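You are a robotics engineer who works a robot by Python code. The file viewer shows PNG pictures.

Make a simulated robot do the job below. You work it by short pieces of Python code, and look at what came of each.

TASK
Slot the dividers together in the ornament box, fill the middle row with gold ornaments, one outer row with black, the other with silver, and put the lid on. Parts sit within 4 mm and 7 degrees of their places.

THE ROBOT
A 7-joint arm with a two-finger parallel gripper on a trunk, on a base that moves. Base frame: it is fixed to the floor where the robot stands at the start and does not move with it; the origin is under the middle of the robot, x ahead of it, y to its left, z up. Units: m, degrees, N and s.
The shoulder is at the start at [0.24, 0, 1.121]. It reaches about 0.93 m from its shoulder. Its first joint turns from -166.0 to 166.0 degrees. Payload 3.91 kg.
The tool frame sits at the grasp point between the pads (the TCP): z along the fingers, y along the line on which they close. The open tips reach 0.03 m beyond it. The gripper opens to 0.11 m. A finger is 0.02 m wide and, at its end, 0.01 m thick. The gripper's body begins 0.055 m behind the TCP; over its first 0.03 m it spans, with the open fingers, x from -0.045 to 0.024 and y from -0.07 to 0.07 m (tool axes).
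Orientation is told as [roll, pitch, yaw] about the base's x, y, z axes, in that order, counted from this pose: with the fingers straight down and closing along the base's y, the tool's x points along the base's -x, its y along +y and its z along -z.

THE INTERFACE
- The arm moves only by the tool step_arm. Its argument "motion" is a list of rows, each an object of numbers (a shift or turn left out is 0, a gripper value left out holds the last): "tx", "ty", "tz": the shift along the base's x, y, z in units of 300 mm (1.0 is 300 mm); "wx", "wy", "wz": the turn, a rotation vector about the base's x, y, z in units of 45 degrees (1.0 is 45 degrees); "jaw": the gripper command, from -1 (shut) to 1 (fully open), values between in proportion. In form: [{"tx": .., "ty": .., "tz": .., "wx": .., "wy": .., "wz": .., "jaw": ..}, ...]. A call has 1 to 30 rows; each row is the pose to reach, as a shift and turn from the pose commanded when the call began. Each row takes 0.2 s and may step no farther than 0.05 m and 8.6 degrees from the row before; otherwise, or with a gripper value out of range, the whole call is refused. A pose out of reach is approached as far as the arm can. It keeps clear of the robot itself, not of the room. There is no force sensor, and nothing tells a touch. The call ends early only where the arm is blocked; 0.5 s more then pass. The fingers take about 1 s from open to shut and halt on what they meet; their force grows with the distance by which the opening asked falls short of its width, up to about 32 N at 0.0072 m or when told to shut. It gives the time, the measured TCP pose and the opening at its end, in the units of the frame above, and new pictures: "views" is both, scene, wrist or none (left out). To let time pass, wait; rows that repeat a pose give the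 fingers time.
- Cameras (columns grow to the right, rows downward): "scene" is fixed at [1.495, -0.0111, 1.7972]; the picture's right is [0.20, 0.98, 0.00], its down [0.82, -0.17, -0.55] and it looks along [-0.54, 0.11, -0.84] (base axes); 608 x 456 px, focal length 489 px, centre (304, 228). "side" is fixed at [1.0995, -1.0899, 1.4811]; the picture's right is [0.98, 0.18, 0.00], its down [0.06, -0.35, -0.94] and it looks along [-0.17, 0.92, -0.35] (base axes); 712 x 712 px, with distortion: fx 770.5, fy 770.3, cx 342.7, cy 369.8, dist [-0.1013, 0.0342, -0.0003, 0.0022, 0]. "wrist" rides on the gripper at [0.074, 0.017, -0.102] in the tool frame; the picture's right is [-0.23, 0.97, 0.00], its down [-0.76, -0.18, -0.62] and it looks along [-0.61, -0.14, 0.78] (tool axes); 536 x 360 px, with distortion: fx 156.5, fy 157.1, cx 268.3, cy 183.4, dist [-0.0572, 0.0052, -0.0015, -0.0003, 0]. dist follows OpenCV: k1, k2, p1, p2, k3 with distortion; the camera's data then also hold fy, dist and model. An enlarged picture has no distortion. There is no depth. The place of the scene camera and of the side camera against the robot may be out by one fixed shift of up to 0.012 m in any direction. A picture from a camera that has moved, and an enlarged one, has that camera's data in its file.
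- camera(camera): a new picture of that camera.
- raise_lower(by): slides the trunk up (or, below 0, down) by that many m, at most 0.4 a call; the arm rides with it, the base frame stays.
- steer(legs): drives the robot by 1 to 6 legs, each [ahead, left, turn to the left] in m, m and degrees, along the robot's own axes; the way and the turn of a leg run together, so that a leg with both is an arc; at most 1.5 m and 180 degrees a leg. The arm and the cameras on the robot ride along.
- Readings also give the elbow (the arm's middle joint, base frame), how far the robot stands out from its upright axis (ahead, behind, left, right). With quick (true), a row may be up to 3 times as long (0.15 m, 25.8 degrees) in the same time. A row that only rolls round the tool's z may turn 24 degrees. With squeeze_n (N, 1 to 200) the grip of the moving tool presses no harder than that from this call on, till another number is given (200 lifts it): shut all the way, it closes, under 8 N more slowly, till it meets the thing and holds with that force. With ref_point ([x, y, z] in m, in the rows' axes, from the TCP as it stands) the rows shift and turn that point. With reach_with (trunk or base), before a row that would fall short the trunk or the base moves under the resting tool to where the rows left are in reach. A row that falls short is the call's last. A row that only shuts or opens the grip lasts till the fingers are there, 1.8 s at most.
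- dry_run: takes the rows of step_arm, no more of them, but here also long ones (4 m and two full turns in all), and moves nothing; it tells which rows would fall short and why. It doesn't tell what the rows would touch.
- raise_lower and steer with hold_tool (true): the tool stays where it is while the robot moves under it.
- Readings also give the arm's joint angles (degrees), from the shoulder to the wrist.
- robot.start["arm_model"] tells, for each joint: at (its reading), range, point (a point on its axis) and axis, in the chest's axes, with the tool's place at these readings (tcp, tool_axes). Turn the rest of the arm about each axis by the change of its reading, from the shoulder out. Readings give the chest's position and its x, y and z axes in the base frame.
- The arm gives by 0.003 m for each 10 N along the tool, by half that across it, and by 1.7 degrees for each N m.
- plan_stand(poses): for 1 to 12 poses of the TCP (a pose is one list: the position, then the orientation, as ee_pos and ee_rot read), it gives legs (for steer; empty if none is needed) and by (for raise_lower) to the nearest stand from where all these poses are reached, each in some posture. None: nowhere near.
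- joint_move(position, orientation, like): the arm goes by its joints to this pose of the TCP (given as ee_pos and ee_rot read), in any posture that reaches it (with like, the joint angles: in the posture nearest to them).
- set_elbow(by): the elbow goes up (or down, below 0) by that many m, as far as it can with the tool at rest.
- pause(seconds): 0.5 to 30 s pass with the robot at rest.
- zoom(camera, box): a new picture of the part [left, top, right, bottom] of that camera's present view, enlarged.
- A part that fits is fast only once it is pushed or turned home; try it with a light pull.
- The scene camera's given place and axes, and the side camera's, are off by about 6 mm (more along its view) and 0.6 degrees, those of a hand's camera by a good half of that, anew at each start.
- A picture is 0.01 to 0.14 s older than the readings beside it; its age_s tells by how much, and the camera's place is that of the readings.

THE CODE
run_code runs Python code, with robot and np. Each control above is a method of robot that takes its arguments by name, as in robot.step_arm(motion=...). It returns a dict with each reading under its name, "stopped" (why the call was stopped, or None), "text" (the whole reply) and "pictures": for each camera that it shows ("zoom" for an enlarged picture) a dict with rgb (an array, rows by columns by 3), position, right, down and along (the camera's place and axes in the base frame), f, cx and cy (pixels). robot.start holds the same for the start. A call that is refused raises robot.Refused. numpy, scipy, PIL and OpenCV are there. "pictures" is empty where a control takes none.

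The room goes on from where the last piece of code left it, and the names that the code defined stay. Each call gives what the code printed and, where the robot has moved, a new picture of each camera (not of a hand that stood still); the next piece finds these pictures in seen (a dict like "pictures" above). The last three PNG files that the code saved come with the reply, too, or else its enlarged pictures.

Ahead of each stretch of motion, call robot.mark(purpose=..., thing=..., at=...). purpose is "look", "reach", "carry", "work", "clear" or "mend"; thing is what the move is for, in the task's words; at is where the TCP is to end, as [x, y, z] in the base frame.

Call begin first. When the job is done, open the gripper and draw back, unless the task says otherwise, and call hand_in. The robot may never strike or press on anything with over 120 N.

Request:
begin()

```text
The code runs in /workdir/runs/start0.
t: 0.0
ee_pos: [0.5952, -0.2183, 1.1345]
ee_rot: [0.1, 0.0, 0.0]
gripper_width: 0.1102
joint angles: [88.1, 101.7, -64.2, 110.0, -69.1, 109.3, -151.8]
elbow: [0.2835, -0.3502, 1.2073]
trunk travel left (down, up): [-0.636, 0.047]
robot x, y, heading: [0.0015, -0.0, 0.2]
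stands out: [0.644, 0.34, 0.34, 0.418]
chest position: [0.1398, 0.0006, 1.1204]
chest axes: [[1.0, 0.0, 0.0], [0.0, 1.0, 0.0], [0.0, 0.0, 1.0]]
at 0 s; pictures: scene, wrist, side
```

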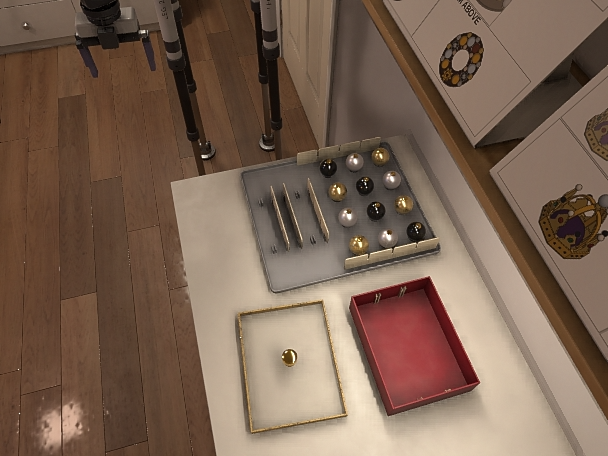

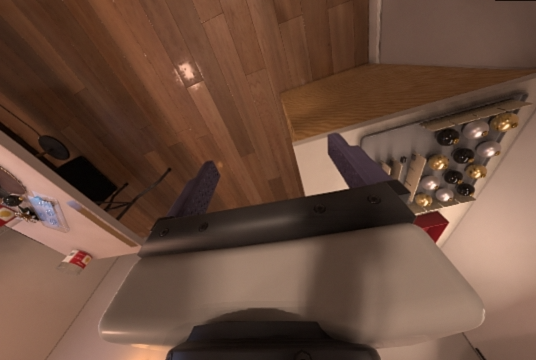

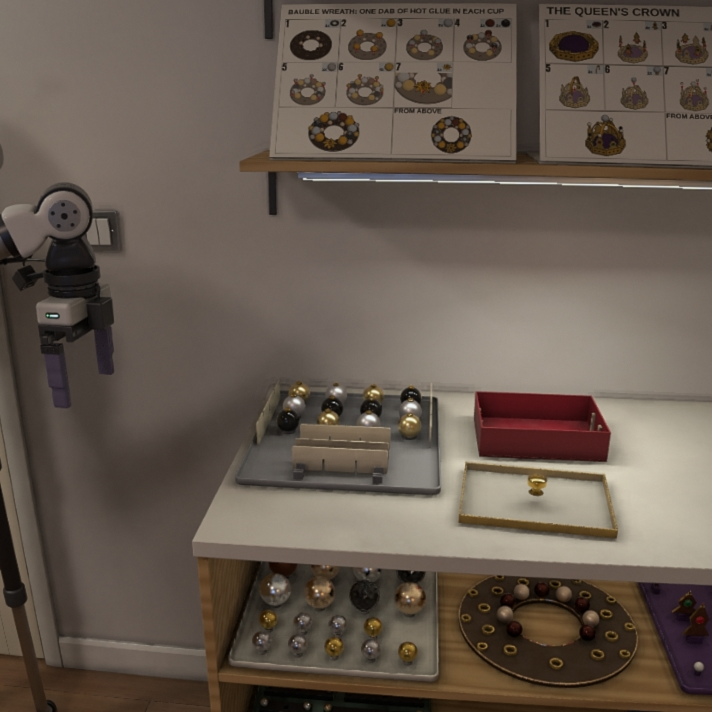

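```python
import json
from PIL import Image
print(robot.start.keys())
for k,v in robot.start.items():
    if k not in('pictures',): print(k, v)
for k,p in robot.start['pictures'].items():
    print(k,{a:b for a,b in p.items() if a!='rgb'})
def Z(cam,box,name):
    r=robot.zoom(camera=cam,box=box)
    p=r['pictures']['zoom']
    Image.fromarray(p['rgb']).save(name+'.png')
    print(name,p['rgb'].shape,{a:b for a,b in p.items() if a!='rgb'})
    return p
z1=Z('scene',[230,120,450,300],'z1')
z2=Z('scene',[330,260,500,430],'z2')
z3=Z('side',[220,360,460,510],'z3')
```

```text
dict_keys(['stopped', 'text', 't', 'ee_pos', 'ee_rot', 'gripper_width', 'joint angles', 'elbow', 'trunk travel left (down, up)', 'robot x, y, heading', 'stands out', 'chest position', 'chest axes', 'pictures', 'arm_model'])
stopped None
text t: 0.0
ee_pos: [0.5952, -0.2183, 1.1345]
ee_rot: [0.1, 0.0, 0.0]
gripper_width: 0.1102
joint angles: [88.1, 101.7, -64.2, 110.0, -69.1, 109.3, -151.8]
elbow: [0.2835, -0.3502, 1.2073]
trunk travel left (down, up): [-0.636, 0.047]
robot x, y, heading: [0.0015, -0.0, 0.2]
stands out: [0.644, 0.34, 0.34, 0.418]
chest position: [0.1398, 0.0006, 1.1204]
chest axes: [[1.0, 0.0, 0.0], [0.0, 1.0, 0.0], [0.0, 0.0, 1.0]]
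t 0.0
ee_pos [0.5952, -0.2183, 1.1345]
ee_rot [0.1, 0.0, 0.0]
gripper_width 0.1102
joint angles [88.1, 101.7, -64.2, 110.0, -69.1, 109.3, -151.8]
elbow [0.2835, -0.3502, 1.2073]
trunk travel left (down, up) [-0.636, 0.047]
robot x, y, heading [0.0015, -0.0, 0.2]
stands out [0.644, 0.34, 0.34, 0.418]
chest position [0.1398, 0.0006, 1.1204]
chest axes [[1.0, 0.0, 0.0], [0.0, 1.0, 0.0], [0.0, 0.0, 1.0]]
arm_model {'at': [88.15, 101.67, -64.22, 110.02, -69.14, 109.34, -151.84], 'range': [[-164.0, 164.0], [-66.0, 124.0], [-147.0, 147.0], [2.0, 147.0], [-164.0, 164.0], [-115.0, 115.0], [-172.0, 172.0]], 'point': [[0.1, 0.0, 0.1], [0.1, 0.0, 0.0], [0.1034, -0.1057, 0.0218], [0.1431, -0.3482, 0.0878], [0.2508, -0.328, 0.1378], [0.4545, -0.2191, 0.2189], [0.4545, -0.2191, 0.1489]], 'axis': [[0.0, 0.0, -1.0], [-0.9995, -0.0324, 0.0], [0.0317, -0.9788, 0.2023], [-0.4406, 0.168, 0.8818], [0.8321, 0.445, 0.331], [-0.4716, 0.8818, 0.0001], [-0.0002, 0.0, -1.0]], 'slides': [False, False, False, False, False, False, False], 'tcp': [0.4545, -0.2191, 0.0139], 'tool_axes': [[-1.0, 0.0003, 0.0002], [0.0003, 1.0, 0.0], [-0.0002, 0.0, -1.0]]}
scene {'position': array([ 1.495 , -0.0111,  1.7972]), 'right': array([0.2015, 0.9795, 0.    ]), 'down': array([ 0.8193, -0.1685, -0.5481]), 'along': array([-0.5369,  0.1104, -0.8364]), 'f': 488.9, 'cx': 304.0, 'cy': 228.0, 'age_s': 0.02}
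wrist {'position': array([ 0.5221, -0.2018,  1.2367]), 'right': array([2.274e-01, 9.738e-01, 5.000e-04]), 'down': array([ 0.7606, -0.178 ,  0.6243]), 'along': array([ 0.608 , -0.1415, -0.7812]), 'f': 156.5, 'cx': 268.3, 'cy': 183.4, 'fy': 157.1, 'dist': array([-0.0572,  0.0052, -0.0015, -0.0003,  0.    ]), 'model': 'radial', 'age_s': 0.021}
side {'position': array([ 1.0995, -1.0899,  1.4811]), 'right': array([0.9841, 0.1773, 0.    ]), 'down': array([ 0.0622, -0.3454, -0.9364]), 'along': array([-0.1661,  0.9215, -0.351 ]), 'f': 770.5, 'cx': 342.7, 'cy': 369.8, 'fy': 770.3, 'dist': array([-0.1013,  0.0342, -0.0003,  0.0022,  0.    ]), 'model': 'radial', 'age_s': 0.034}
z1 (456, 608, 3) {'position': array([ 1.495 , -0.0111,  1.7972]), 'right': array([0.2015, 0.9795, 0.    ]), 'down': array([ 0.8193, -0.1685, -0.5481]), 'along': array([-0.5369,  0.1104, -0.8364]), 'f': 1238.4, 'cx': 212.8, 'cy': 273.6, 'age_s': 0.02}
z2 (456, 608, 3) {'position': array([ 1.495 , -0.0111,  1.7972]), 'right': array([0.2015, 0.9795, 0.    ]), 'down': array([ 0.8193, -0.1685, -0.5481]), 'along': array([-0.5369,  0.1104, -0.8364]), 'f': 1311.3, 'cx': 6.3, 'cy': -85.8, 'age_s': 0.02}
z3 (712, 712, 3) {'position': array([ 1.0995, -1.0899,  1.4811]), 'right': array([0.9841, 0.1773, 0.    ]), 'down': array([ 0.0622, -0.3454, -0.9364]), 'along': array([-0.1661,  0.9215, -0.351 ]), 'f': 2271.9, 'cx': 364.5, 'cy': 162.2, 'age_s': 0.034}
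at 0 s; pictures: z1.png, z2.png, z3.png
```

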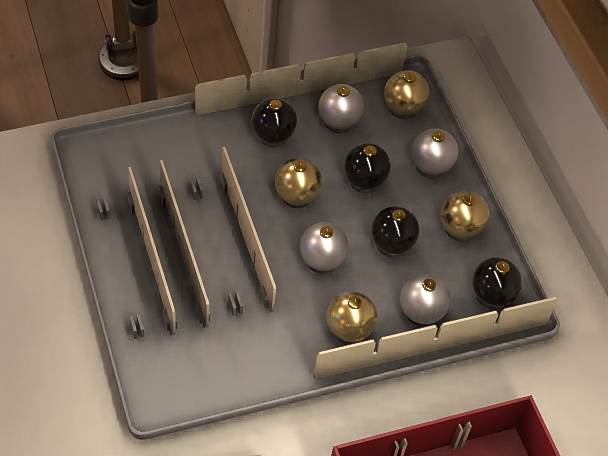

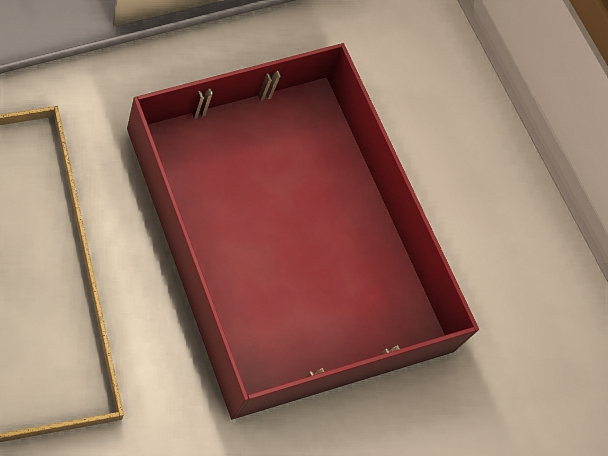

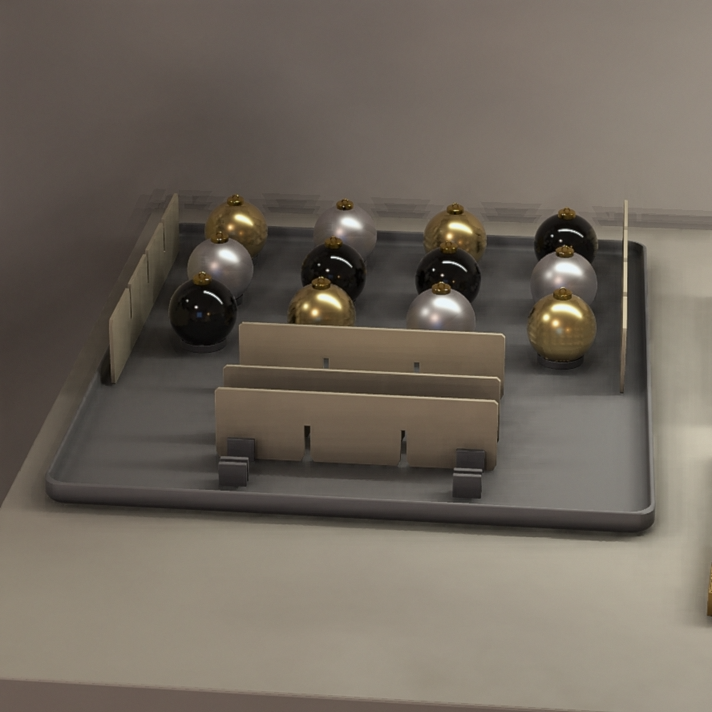

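```python
z4=Z('side',[460,375,620,535],'z4')
z5=Z('side',[450,420,630,600],'z5')
z6=Z('scene',[220,285,420,435],'z6')
```

```text
z4 (712, 712, 3) {'position': array([ 1.0995, -1.0899,  1.4811]), 'right': array([0.9841, 0.1773, 0.    ]), 'down': array([ 0.0622, -0.3454, -0.9364]), 'along': array([-0.1661,  0.9215, -0.351 ]), 'f': 3347.0, 'cx': -510.4, 'cy': -20.1, 'age_s': 0.034}
z5 (712, 712, 3) {'position': array([ 1.0995, -1.0899,  1.4811]), 'right': array([0.9841, 0.1773, 0.    ]), 'down': array([ 0.0622, -0.3454, -0.9364]), 'along': array([-0.1661,  0.9215, -0.351 ]), 'f': 2957.8, 'cx': -412.7, 'cy': -192.2, 'age_s': 0.034}
z6 (456, 608, 3) {'position': array([ 1.495 , -0.0111,  1.7972]), 'right': array([0.2015, 0.9795, 0.    ]), 'down': array([ 0.8193, -0.1685, -0.5481]), 'along': array([-0.5369,  0.1104, -0.8364]), 'f': 1486.1, 'cx': 255.4, 'cy': -173.3, 'age_s': 0.02}
at 0 s; pictures: z4.png, z5.png, z6.png
```

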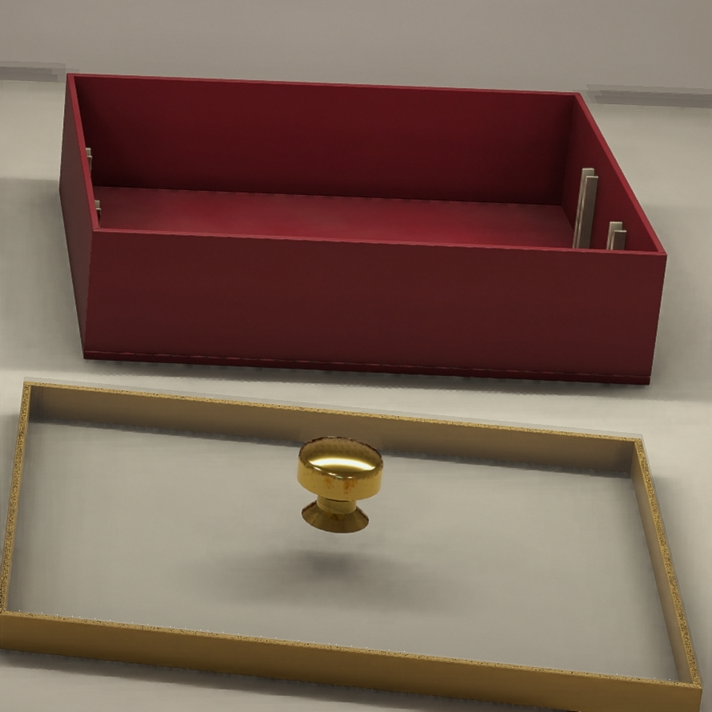

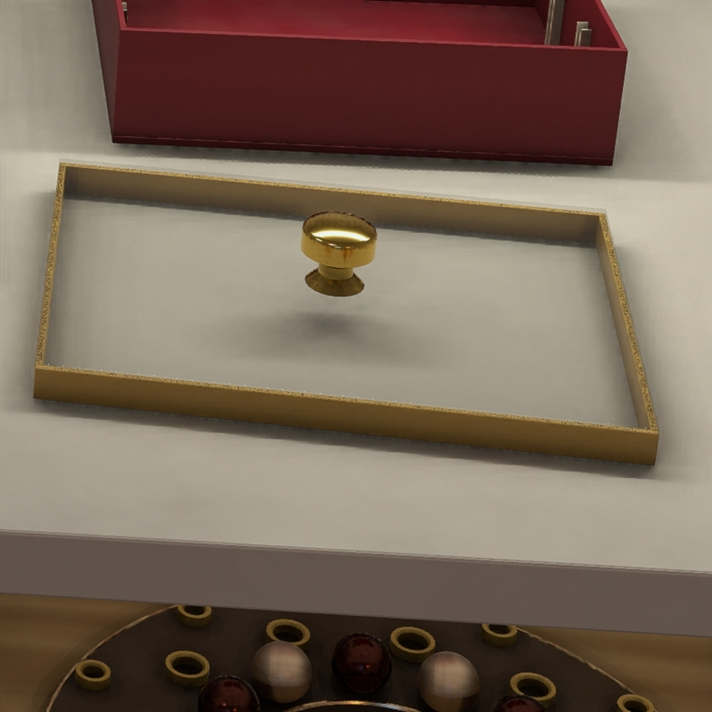

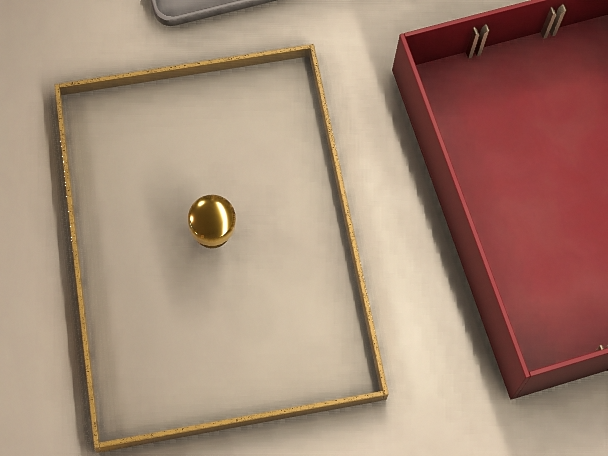

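```python
import cv2
np.set_printoptions(precision=4,suppress=True,linewidth=150)
def ray(p,uv):
    u,v=uv
    if 'dist' in p:
        K=np.array([[p['f'],0,p['cx']],[0,p.get('fy',p['f']),p['cy']],[0,0,1.]])
        x,y=cv2.undistortPointsIter(np.array([[[u,v]]],float),K,np.array(p['dist'],float),None,None,(3,100,1e-10))[0,0]
    else:
        x=(u-p['cx'])/p['f'];y=(v-p['cy'])/p['f']
    d=x*np.array(p['right'])+y*np.array(p['down'])+np.array(p['along'])
    return np.array(p['position'],float),d/np.linalg.norm(d)
def proj(p,X):
    X=np.atleast_2d(X)-p['position']
    c=np.stack([X@p['right'],X@p['down'],X@p['along']],1)
    x=c[:,0]/c[:,2];y=c[:,1]/c[:,2]
    if 'dist' in p:
        k1,k2,p1,p2,k3=p['dist'];r2=x*x+y*y;s=1+k1*r2+k2*r2**2+k3*r2**3
        x,y=x*s+2*p1*x*y+p2*(r2+2*x*x),y*s+p1*(r2+2*y*y)+2*p2*x*y
    return np.stack([p['cx']+p['f']*x,p['cy']+p.get('fy',p['f'])*y],1)
def tri(*obs):
    A=np.zeros((3,3));b=np.zeros(3);R=[]
    for p,uv in obs:
        o,d=ray(p,uv);M=np.eye(3)-np.outer(d,d);A+=M;b+=M@o;R.append((o,M))
    X=np.linalg.solve(A,b)
    return X,[round(float(np.linalg.norm(M@(X-o))),4) for o,M in R]
def onz(p,uv,z):
    o,d=ray(p,uv);return o+d*(z-o[2])/d[2]
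for n,a,b in [('A',(134.5,97),(93,229)),('B',(344,44),(68,74)),('C',(478,328),(580,93)),('D',(245,398),(666,254)),('Db',(232,418),(649,383)),('Ab',(127,129),(84,358))]:
    print(n,*tri((z2,a),(z4,b)))
for n,a,b in [('LA',(56,85),(35,365)),('LB',(313,44),(60,163)),('LC',(387,393),(606,211)),('LD',(96,445),(659,430))]:
    print(n,*tri((z6,a),(z5,b)))
g1=Z('scene',[60,0,180,90],'g1')
g2=Z('side',[10,280,150,420],'g2')
```

```text
A [1.1144 0.1628 0.917 ] [0.0075, 0.0075]
B [1.1026 0.3286 0.9167] [0.0064, 0.0064]
C [1.3236 0.3426 0.9178] [0.0081, 0.0081]
D [1.336  0.1778 0.917 ] [0.009, 0.009]
Db [1.336  0.1776 0.86  ] [0.0091, 0.0091]
Ab [1.1142 0.1617 0.8595] [0.0077, 0.0077]
LA [ 1.0856 -0.0628  0.8723] [0.0085, 0.0085]
LB [1.0906 0.1116 0.8724] [0.008, 0.008]
LC [1.3215 0.1033 0.8741] [0.0094, 0.0094]
LD [ 1.3162 -0.0705  0.8731] [0.0105, 0.0105]
g1 (456, 608, 3) {'position': array([ 1.495 , -0.0111,  1.7972]), 'right': array([0.2015, 0.9795, 0.    ]), 'down': array([ 0.8193, -0.1685, -0.5481]), 'along': array([-0.5369,  0.1104, -0.8364]), 'f': 2476.9, 'cx': 1236.3, 'cy': 1155.2, 'age_s': 0.02}
g2 (712, 712, 3) {'position': array([ 1.0995, -1.0899,  1.4811]), 'right': array([0.9841, 0.1773, 0.    ]), 'down': array([ 0.0622, -0.3454, -0.9364]), 'along': array([-0.1661,  0.9215, -0.351 ]), 'f': 3753.2, 'cx': 1658.1, 'cy': 454.4, 'age_s': 0.034}
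at 0 s; pictures: g1.png, g2.png
```

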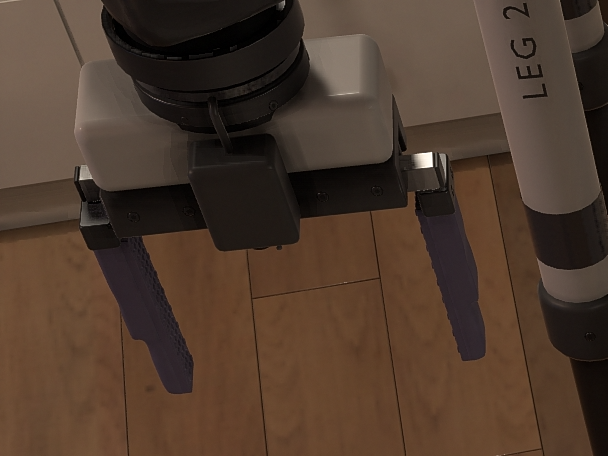

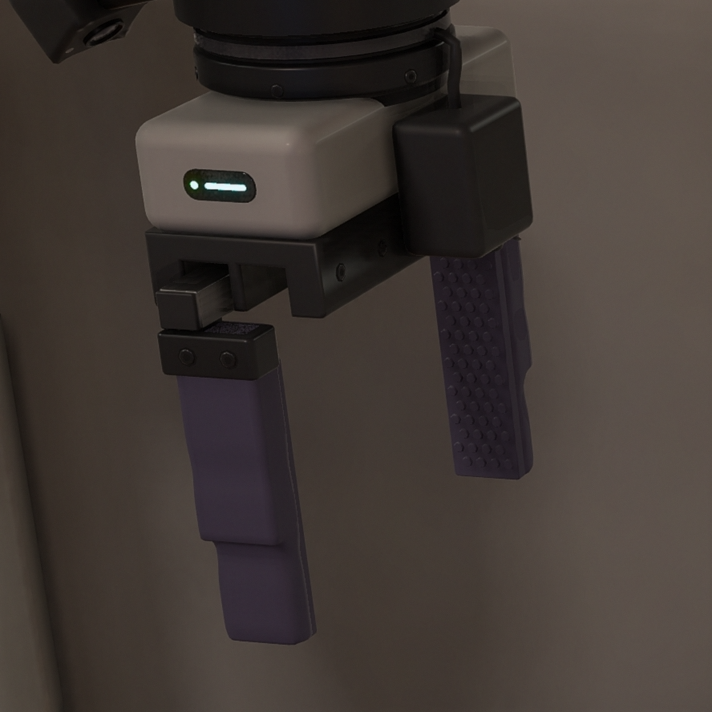

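```python
S=robot.start['pictures']['scene'];D=robot.start['pictures']['side'];W0=robot.start['pictures']['wrist']
print('table corner',tri((S,(171,182)),(D,(193,541))))
for uv in [(171,182),(217,455),(412,135),(570,455)]: print(uv,onz(S,uv,0.858))
for uv in [(193,541),(711,569)]: print(uv,onz(D,uv,0.858))
for uv in [(207,152),(268,145)]: print('foot',onz(S,uv,0.0))
print('foot side',onz(D,(50,708),0.0))
print('shelf', onz(S,(365,0),1.3),onz(S,(608,360),1.3))
f1=Z('scene',[130,0,370,180],'f1')
Image.fromarray(W0['rgb']).resize((1608,1080),Image.LANCZOS).save('w0.png')
f2=Z('side',[0,0,356,356],'f2')
```

```text
table corner (array([ 0.7044, -0.1793,  0.8558]), [0.0089, 0.0089])
(171, 182) [ 0.6946 -0.1789  0.858 ]
(217, 455) [ 1.3294 -0.1335  0.858 ]
(412, 135) [0.6634 0.4492 0.858 ]
(570, 455) [1.4547 0.4754 0.858 ]
(193, 541) [ 0.716  -0.1915  0.858 ]
(711, 569) [ 1.4452 -0.1376  0.858 ]
foot [-0.1899 -0.1492  0.    ]
foot [-0.1752  0.1506  0.    ]
foot side [0.0971 0.2344 0.    ]
shelf [0.7298 0.2553 1.3   ] [1.3988 0.3293 1.3   ]
f1 (456, 608, 3) {'position': array([ 1.495 , -0.0111,  1.7972]), 'right': array([0.2015, 0.9795, 0.    ]), 'down': array([ 0.8193, -0.1685, -0.5481]), 'along': array([-0.5369,  0.1104, -0.8364]), 'f': 1238.4, 'cx': 440.8, 'cy': 577.6, 'age_s': 0.02}
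f2 (712, 712, 3) {'position': array([ 1.0995, -1.0899,  1.4811]), 'right': array([0.9841, 0.1773, 0.    ]), 'down': array([ 0.0622, -0.3454, -0.9364]), 'along': array([-0.1661,  0.9215, -0.351 ]), 'f': 1474.8, 'cx': 686.2, 'cy': 738.4, 'age_s': 0.034}
at 0 s; pictures: f1.png, w0.png, f2.png
```

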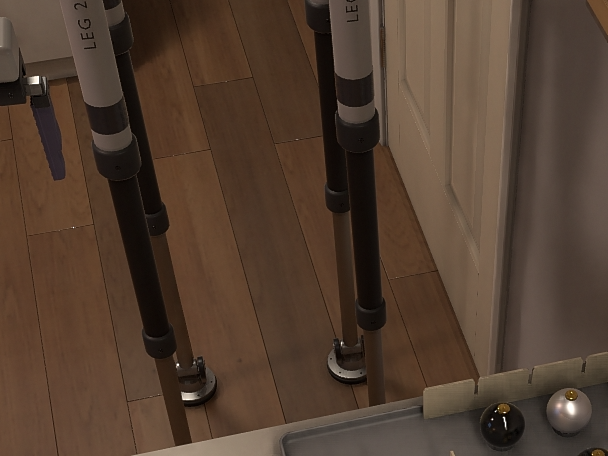

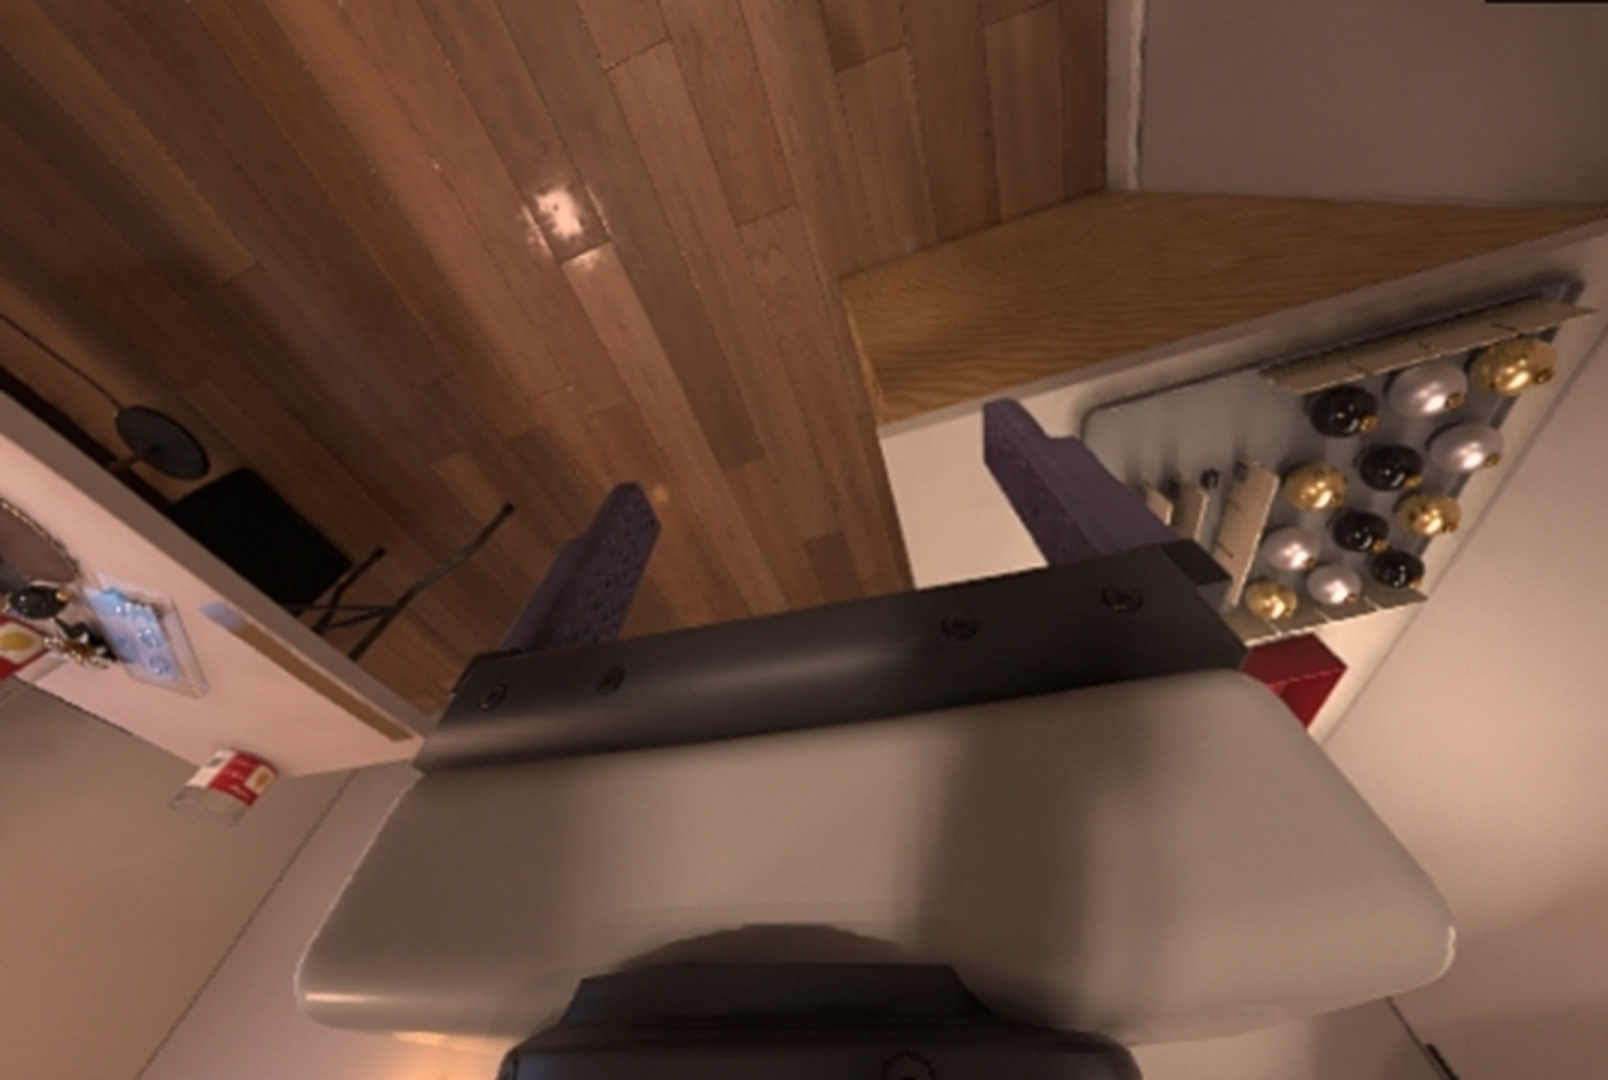

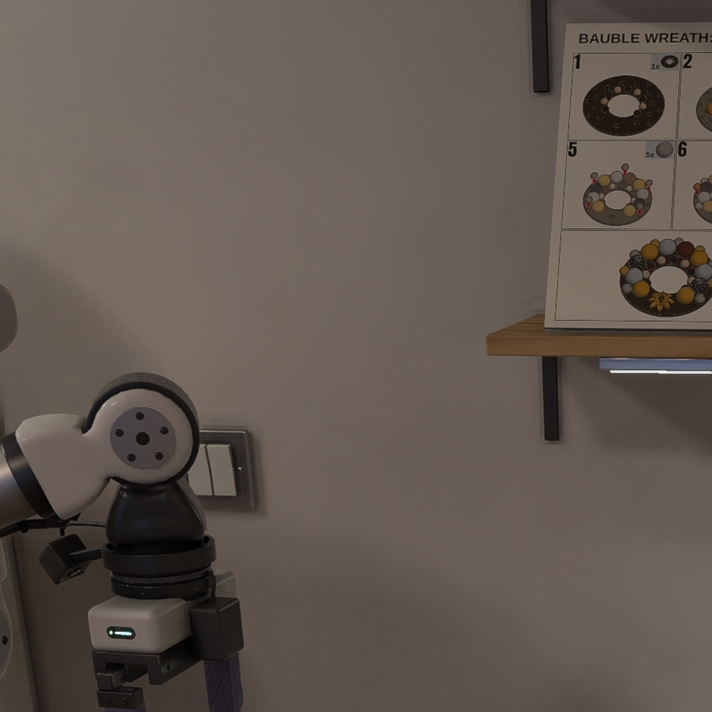

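```python
def plane_of_line(p,a,b):
    o,d1=ray(p,a);_,d2=ray(p,b);n=np.cross(d1,d2);return o,n/np.linalg.norm(n)
def hit(p,uv,pl):
    o,d=ray(p,uv);return o+d*((pl[0]-o)@pl[1])/(d@pl[1])
pl=plane_of_line(S,(365,0),(608,356))
for uv in [(240,163),(240,171),(500,174),(711,178)]: print('shelf',hit(D,uv,pl))
for z in (0.72,0.9):
    print(z,[onz(W0,uv,z) for uv in [(0,130),(70,187),(143,243)]])
print('chair foot',onz(W0,(170,170),0),onz(W0,(127,184),0),'lamp',onz(W0,(54,147),0))
print('cabinet',onz(W0,(280,93),0),onz(W0,(369,64),0))
for n,a,b in [('L1a',(195,86),(110,318)),('L1b',(406,42),(178,194)),('L2a',(318,353),(624,322)),('L2b',(556,297),(626,201))]:
    print(n,*tri((z1,a),(z3,b)))
for n,a,b in [('S1a',(129,167),(216,390)),('S1b',(174,313),(498,402)),('S2a',(161,161),(224,366)),('S2b',(208,303),(501,379)),('S3a',(223,148),(240,323)),('S3b',(275,287),(505,335))]:
    print(n,*tri((z1,a),(z3,b)))
```

```text
shelf [0.685  0.2122 1.3534]
shelf [0.6812 0.2222 1.3387]
shelf [1.1263 0.2746 1.3367]
shelf [1.4838 0.3148 1.3378]
0.72 [array([ 0.449 , -1.2215,  0.72  ]), array([ 0.7337, -1.218 ,  0.72  ]), array([ 1.2215, -1.201 ,  0.72  ])]
0.9 [array([ 0.4745, -0.8663,  0.9   ]), array([ 0.66 , -0.864,  0.9  ]), array([ 0.9779, -0.8529,  0.9   ])]
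chair foot [ 1.1082 -1.3143  0.    ] [ 1.1527 -1.893   0.    ] lamp [ 0.6087 -2.2866  0.    ]
cabinet [ 0.7165 -0.162   0.    ] [0.6693 0.4395 0.    ]
L1a [0.7172 0.1319 0.9069] [0.0051, 0.0051]
L1b [0.704  0.3444 0.9066] [0.0062, 0.0062]
L2a [1.0265 0.1731 0.9107] [0.0061, 0.0061]
L2b [1.0127 0.3845 0.9068] [0.0064, 0.0064]
S1a [0.8013 0.0541 0.9044] [0.007, 0.007]
S1b [0.9626 0.0651 0.9051] [0.0069, 0.0069]
S2a [0.7995 0.084  0.9047] [0.0061, 0.0061]
S2b [0.96   0.0948 0.9057] [0.0078, 0.0078]
S3a [0.7958 0.1425 0.9054] [0.0056, 0.0056]
S3b [0.9556 0.1539 0.9061] [0.0073, 0.0073]
at 0 s; pictures: none, as the robot has not moved
```

```python
sd={}
for n,b in [('sa',[235,370,355,490]),('sb',[335,370,455,490]),('sc',[280,390,400,510])]:
    sd[n]=Z('side',b,n)
```

```text
sa (712, 712, 3) {'position': array([ 1.0995, -1.0899,  1.4811]), 'right': array([0.9841, 0.1773, 0.    ]), 'down': array([ 0.0622, -0.3454, -0.9364]), 'along': array([-0.1661,  0.9215, -0.351 ]), 'f': 4545.4, 'cx': 639.3, 'cy': -1.1, 'age_s': 0.034}
sb (712, 712, 3) {'position': array([ 1.0995, -1.0899,  1.4811]), 'right': array([0.9841, 0.1773, 0.    ]), 'down': array([ 0.0622, -0.3454, -0.9364]), 'along': array([-0.1661,  0.9215, -0.351 ]), 'f': 4552.0, 'cx': 45.8, 'cy': -1.1, 'age_s': 0.034}
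sc (712, 712, 3) {'position': array([ 1.0995, -1.0899,  1.4811]), 'right': array([0.9841, 0.1773, 0.    ]), 'down': array([ 0.0622, -0.3454, -0.9364]), 'along': array([-0.1661,  0.9215, -0.351 ]), 'f': 4545.4, 'cx': 372.3, 'cy': -119.1, 'age_s': 0.034}
at 0 s; pictures: sa.png, sb.png, sc.png
```

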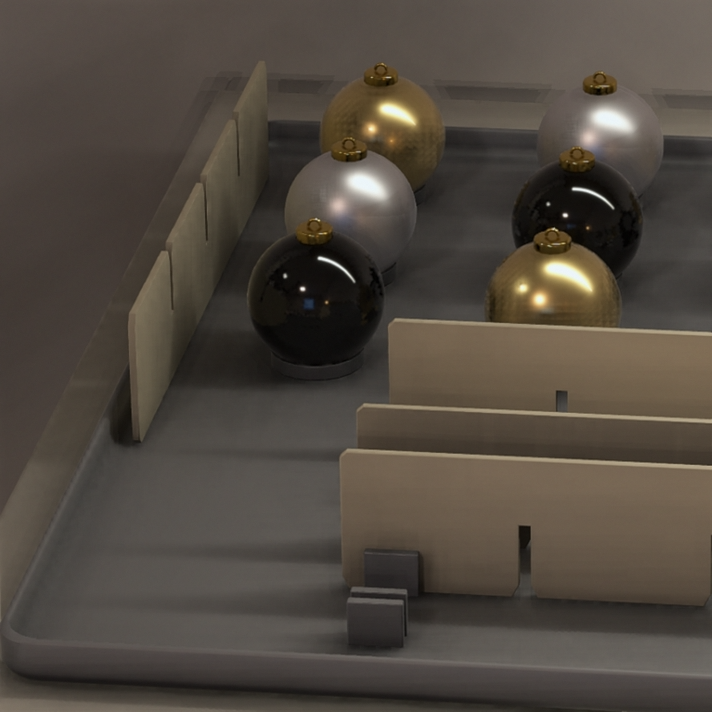

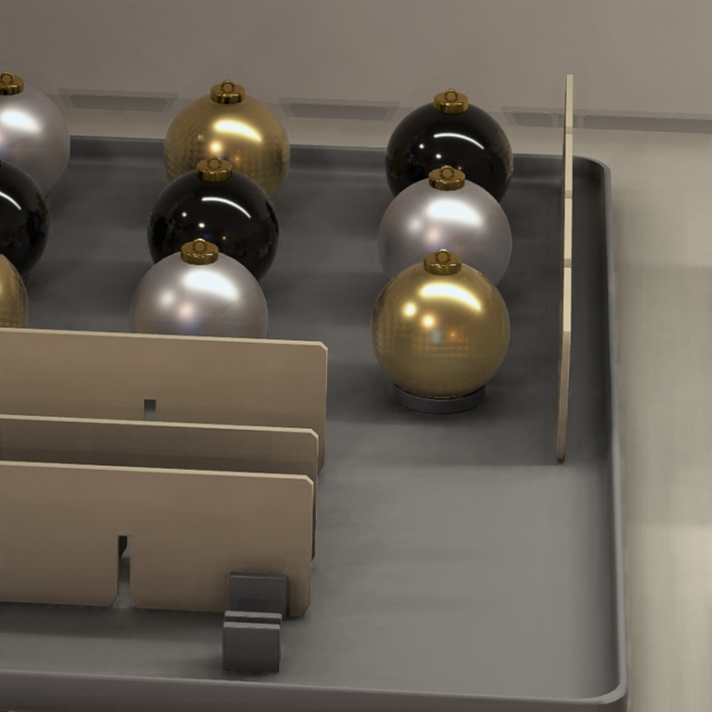

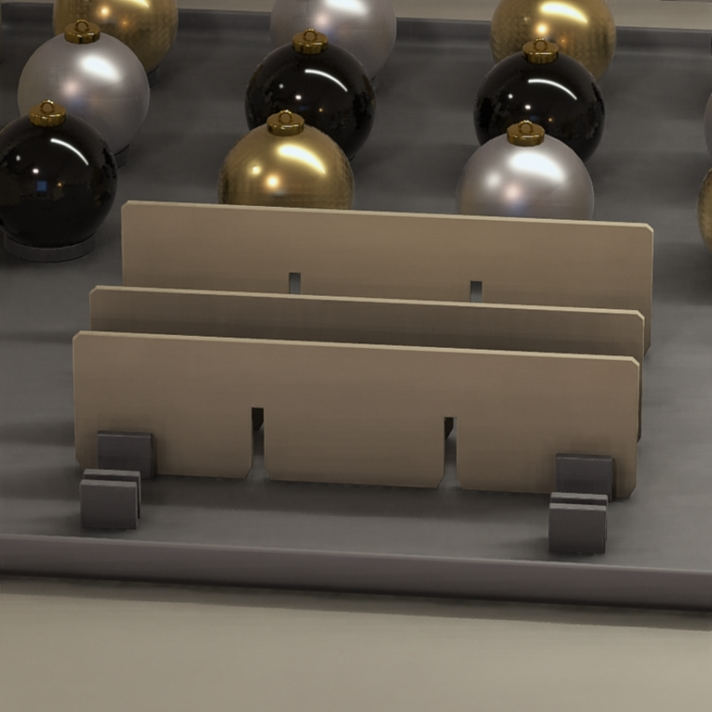

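```python
for n,b in [('sd',[450,375,570,495]),('se',[510,375,630,495]),('sf',[450,440,570,560]),('sg',[510,440,630,560])]:
    sd[n]=Z('side',b,n)
```

```text
sd (712, 712, 3) {'position': array([ 1.0995, -1.0899,  1.4811]), 'right': array([0.9841, 0.1773, 0.    ]), 'down': array([ 0.0622, -0.3454, -0.9364]), 'along': array([-0.1661,  0.9215, -0.351 ]), 'f': 4496.8, 'cx': -626.9, 'cy': -28.5, 'age_s': 0.034}
se (712, 712, 3) {'position': array([ 1.0995, -1.0899,  1.4811]), 'right': array([0.9841, 0.1773, 0.    ]), 'down': array([ 0.0622, -0.3454, -0.9364]), 'along': array([-0.1661,  0.9215, -0.351 ]), 'f': 4443.0, 'cx': -967.8, 'cy': -25.7, 'age_s': 0.034}
sf (712, 712, 3) {'position': array([ 1.0995, -1.0899,  1.4811]), 'right': array([0.9841, 0.1773, 0.    ]), 'down': array([ 0.0622, -0.3454, -0.9364]), 'along': array([-0.1661,  0.9215, -0.351 ]), 'f': 4471.3, 'cx': -623.8, 'cy': -407.8, 'age_s': 0.034}
sg (712, 712, 3) {'position': array([ 1.0995, -1.0899,  1.4811]), 'right': array([0.9841, 0.1773, 0.    ]), 'down': array([ 0.0622, -0.3454, -0.9364]), 'along': array([-0.1661,  0.9215, -0.351 ]), 'f': 4418.1, 'cx': -963.4, 'cy': -402.0, 'age_s': 0.034}
at 0 s; pictures: se.png, sf.png, sg.png
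```

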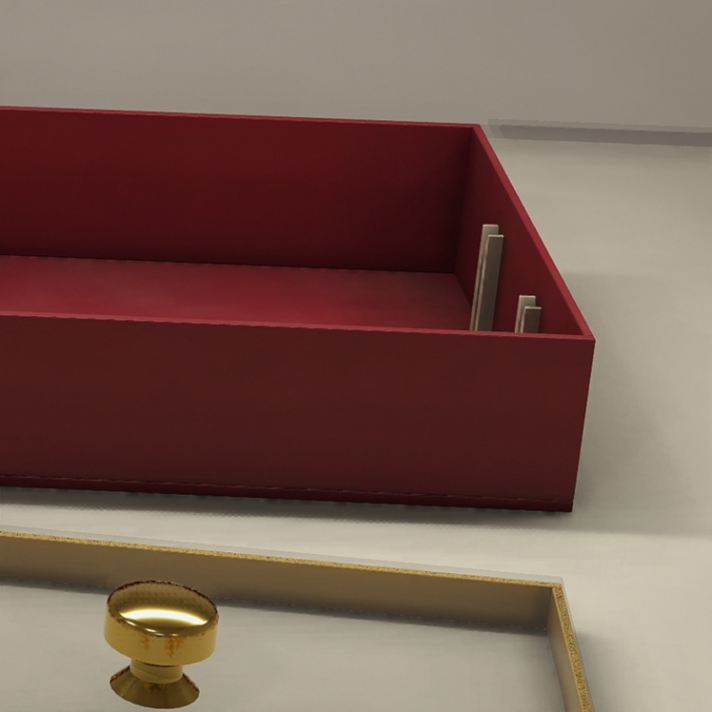

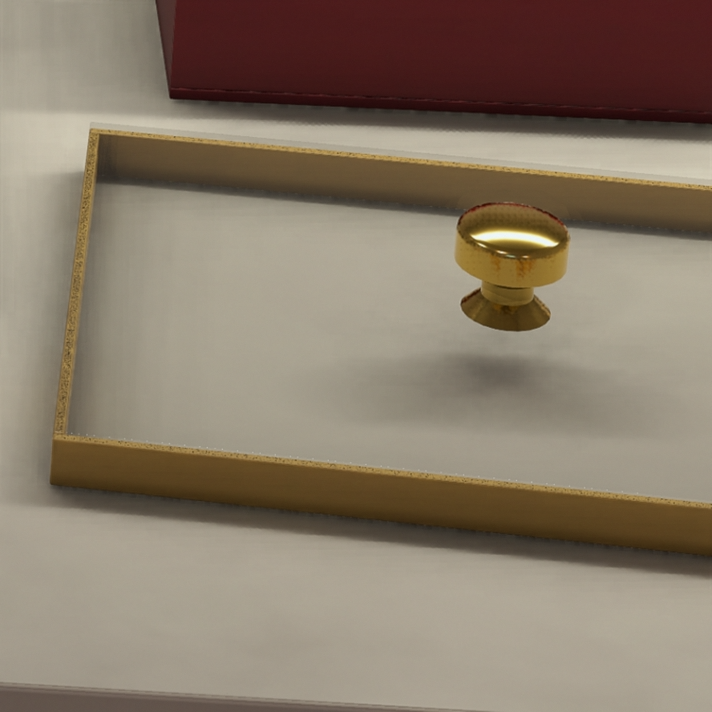

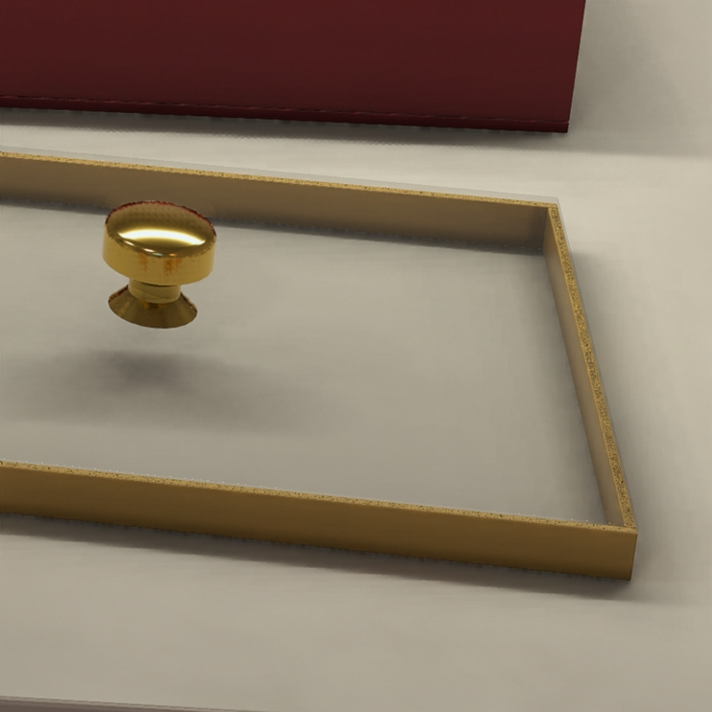

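```python
sc={}
for n,b in [('ca',[290,130,394,208]),('cb',[340,195,444,273]),('cc',[245,175,349,253])]:
    sc[n]=Z('scene',b,n)
```

```text
ca (456, 608, 3) {'position': array([ 1.495 , -0.0111,  1.7972]), 'right': array([0.2015, 0.9795, 0.    ]), 'down': array([ 0.8193, -0.1685, -0.5481]), 'along': array([-0.5369,  0.1104, -0.8364]), 'f': 2857.9, 'cx': 81.8, 'cy': 572.9, 'age_s': 0.02}
cb (456, 608, 3) {'position': array([ 1.495 , -0.0111,  1.7972]), 'right': array([0.2015, 0.9795, 0.    ]), 'down': array([ 0.8193, -0.1685, -0.5481]), 'along': array([-0.5369,  0.1104, -0.8364]), 'f': 2857.9, 'cx': -210.5, 'cy': 192.9, 'age_s': 0.02}
cc (456, 608, 3) {'position': array([ 1.495 , -0.0111,  1.7972]), 'right': array([0.2015, 0.9795, 0.    ]), 'down': array([ 0.8193, -0.1685, -0.5481]), 'along': array([-0.5369,  0.1104, -0.8364]), 'f': 2857.9, 'cx': 344.9, 'cy': 309.8, 'age_s': 0.02}
at 0 s; pictures: ca.png, cb.png, cc.png
```

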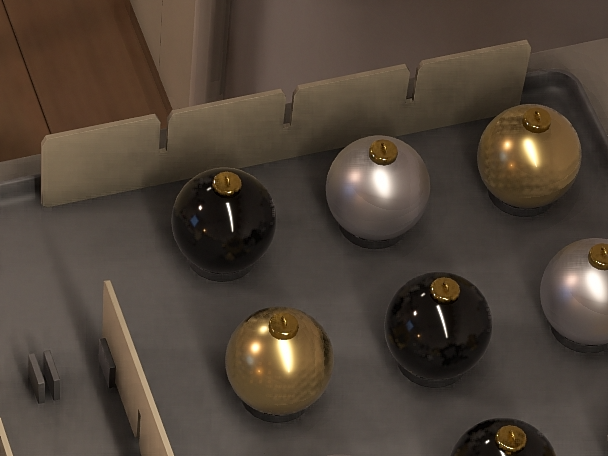

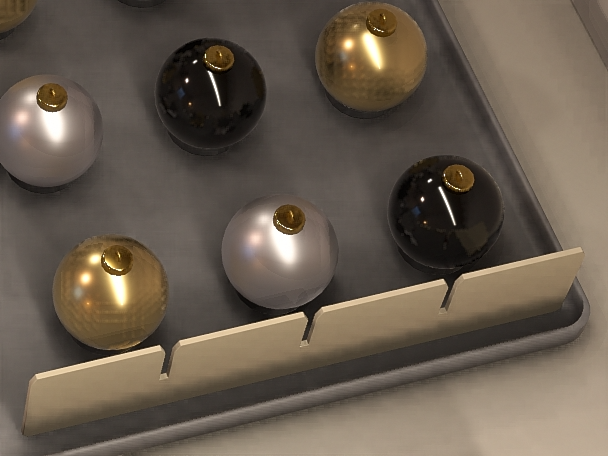

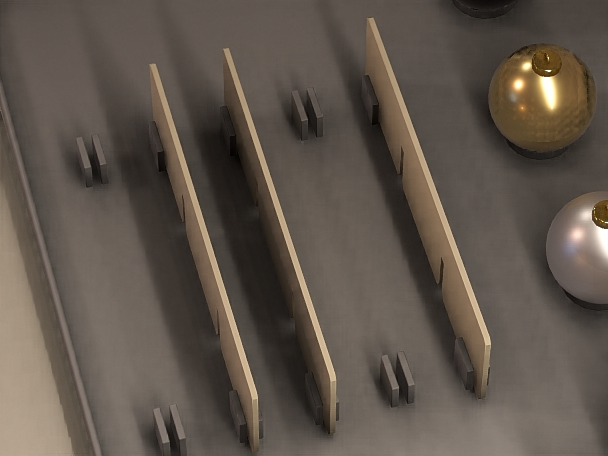

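```python
for n,b in [('cf',[225,290,329,368]),('cg',[245,362,349,440]),('cd',[340,268,444,346]),('ce',[380,345,484,423])]:
    sc[n]=Z('scene',b,n)
```

```text
cf (456, 608, 3) {'position': array([ 1.495 , -0.0111,  1.7972]), 'right': array([0.2015, 0.9795, 0.    ]), 'down': array([ 0.8193, -0.1685, -0.5481]), 'along': array([-0.5369,  0.1104, -0.8364]), 'f': 2857.9, 'cx': 461.8, 'cy': -362.5, 'age_s': 0.02}
cg (456, 608, 3) {'position': array([ 1.495 , -0.0111,  1.7972]), 'right': array([0.2015, 0.9795, 0.    ]), 'down': array([ 0.8193, -0.1685, -0.5481]), 'along': array([-0.5369,  0.1104, -0.8364]), 'f': 2857.9, 'cx': 344.9, 'cy': -783.4, 'age_s': 0.02}
cd (456, 608, 3) {'position': array([ 1.495 , -0.0111,  1.7972]), 'right': array([0.2015, 0.9795, 0.    ]), 'down': array([ 0.8193, -0.1685, -0.5481]), 'along': array([-0.5369,  0.1104, -0.8364]), 'f': 2857.9, 'cx': -210.5, 'cy': -233.8, 'age_s': 0.02}
ce (456, 608, 3) {'position': array([ 1.495 , -0.0111,  1.7972]), 'right': array([0.2015, 0.9795, 0.    ]), 'down': array([ 0.8193, -0.1685, -0.5481]), 'along': array([-0.5369,  0.1104, -0.8364]), 'f': 2857.9, 'cx': -444.3, 'cy': -684.0, 'age_s': 0.02}
at 0 s; pictures: cg.png, cd.png, ce.png
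```

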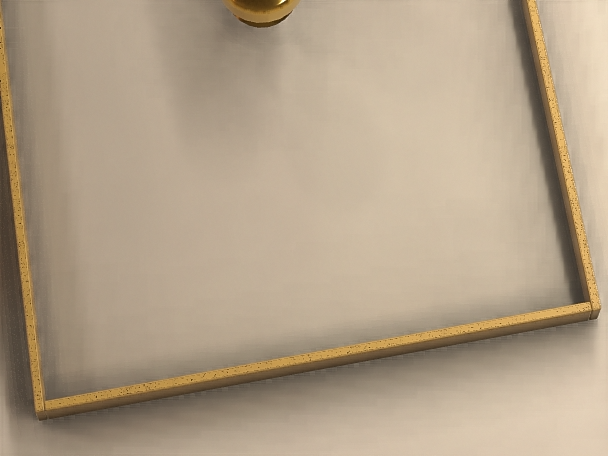

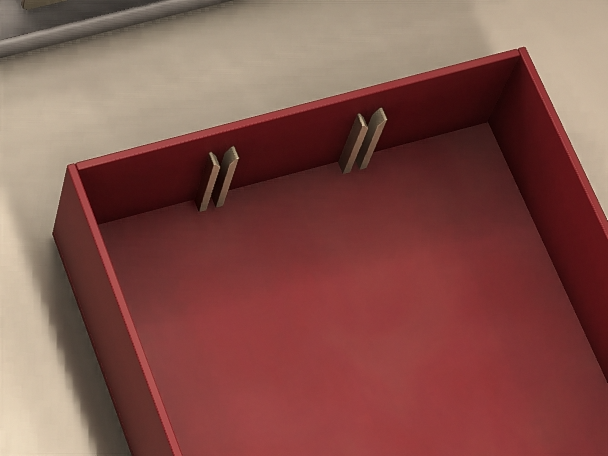

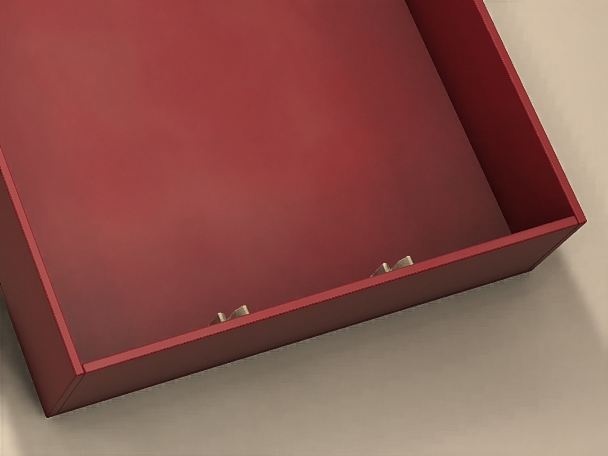

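View /workdir/runs/start0/sd.png

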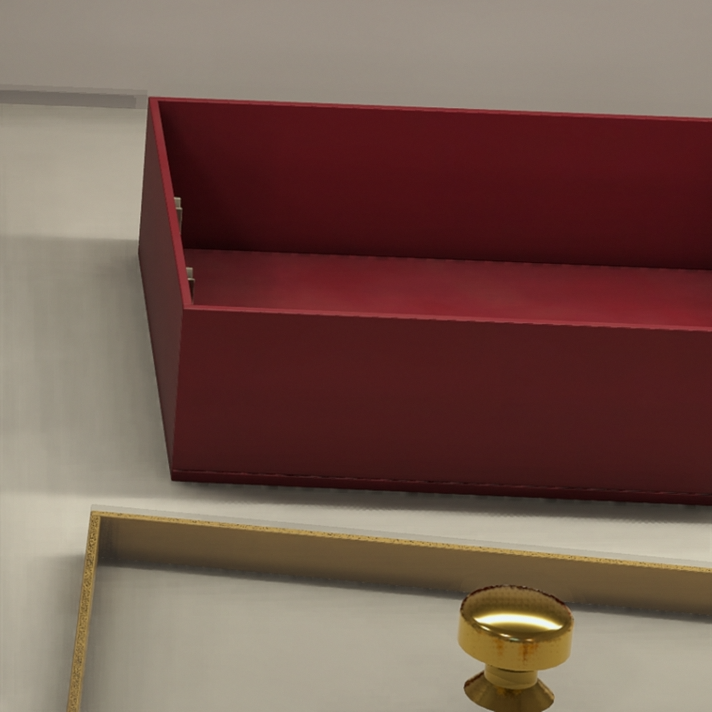

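View /workdir/runs/start0/cf.png

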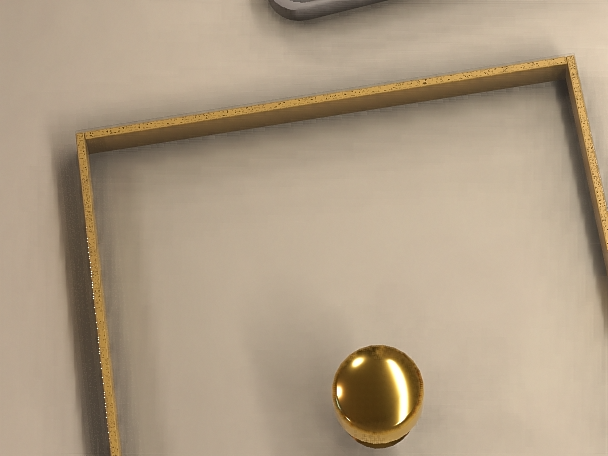

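```python
import time
from scipy.spatial.transform import Rotation as Rot
from scipy.optimize import least_squares
from scipy import ndimage as ndi
SZ={'scene':(608,456),'side':(712,712),'wrist':(536,360)}
def mosaic(cam,box,zoom=6,f=None,lim=None):
    Wd,Hd=SZ[cam];tw,th=Wd/zoom,Hd/zoom
    l,t,r,b=box
    nx=max(1,int(np.ceil((r-l-tw)/(tw*0.86)))+1);ny=max(1,int(np.ceil((b-t-th)/(th*0.86)))+1)
    tiles=[]
    for y in np.linspace(t,max(t,b-th),ny):
        for x in np.linspace(l,max(l,r-tw),nx):
            bx=[int(round(x)),int(round(y)),min(Wd,int(round(x+tw))),min(Hd,int(round(y+th)))]
            rr=robot.zoom(camera=cam,box=bx);tiles.append(rr['pictures']['zoom'])
    F=f or float(np.median([p['f'] for p in tiles]))
    ex=np.array([[-p['cx']/p['f'],-p['cy']/p['f'],(Wd-p['cx'])/p['f'],(Hd-p['cy'])/p['f']] for p in tiles])
    x0,y0=ex[:,:2].min(0);x1,y1=ex[:,2:].max(0)
    w,h=int((x1-x0)*F),int((y1-y0)*F);cx,cy=-x0*F,-y0*F
    acc=np.zeros((h,w,3),np.float32);wt=np.zeros((h,w),np.float32)
    yy,xx=np.mgrid[:Hd,:Wd];m=(np.minimum(np.minimum(xx,Wd-1-xx),np.minimum(yy,Hd-1-yy)).astype(np.float32))**2
    for p in tiles:
        s=F/p['f']
        M=np.array([[s,0,cx-0.5+s*(0.5-p['cx'])],[0,s,cy-0.5+s*(0.5-p['cy'])]])
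        a=cv2.warpAffine(p['rgb'].astype(np.float32),M,(w,h),flags=cv2.INTER_LINEAR,borderMode=cv2.BORDER_REPLICATE)
        k=cv2.warpAffine(m,M,(w,h),flags=cv2.INTER_LINEAR)
        acc+=a*k[...,None];wt+=k
    img=(acc/np.maximum(wt,1e-6)[...,None]).clip(0,255).astype(np.uint8)
    p=tiles[0]
    out=dict(rgb=img,position=np.array(p['position']),right=np.array(p['right']),down=np.array(p['down']),along=np.array(p['along']),f=F,cx=cx,cy=cy,cam=cam)
    out['last']={k:v for k,v in rr.items() if k not in('pictures',)}
    print(cam,len(tiles),'tiles',img.shape,'f',F)
    return out
def save(p,name,box=None,s=1.0,gain=1.0):
    im=p['rgb'] if isinstance(p,dict) else p
    if box is not None: im=im[max(0,box[1]):box[3],max(0,box[0]):box[2]]
    if gain!=1: im=(255*(im/255.)**(1/gain)).astype(np.uint8)
    if s!=1: im=cv2.resize(im,None,fx=s,fy=s,interpolation=cv2.INTER_CUBIC if s>1 else cv2.INTER_AREA)
    Image.fromarray(im).save(name+'.png')
t0=time.time()
V={}
V['sc0']=mosaic('scene',[228,125,490,440],f=2900)
V['sd0']=mosaic('side',[228,372,630,548],f=4500)
V['w0']=mosaic('wrist',[350,85,536,245],zoom=4,f=500)
V['scg']=mosaic('scene',[66,0,168,84],f=2900)
V['sdg']=mosaic('side',[20,292,138,412],f=4500)
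V['w0f']=mosaic('wrist',[130,120,430,270],zoom=4,f=620)
print(time.time()-t0, V['w0']['last'])
save(V['sc0'],'m1');save(V['sd0'],'m2');save(V['w0f'],'m3',gain=1.5)
```

```text
scene 15 tiles (1871, 1556, 3) f 2900
side 8 tiles (1054, 2383, 3) f 4500
wrist 4 tiles (640, 744, 3) f 500
scene 4 tiles (498, 607, 3) f 2900
side 2 tiles (731, 725, 3) f 4500
wrist 6 tiles (649, 1283, 3) f 620
42.28133201599121 {'stopped': None, 'text': '3.04 times; it has an f, cx and cy of its own', '3.04 times; it has an f, cx and cy of its own': ''}
at 0 s; pictures: m1.png, m3.png
```

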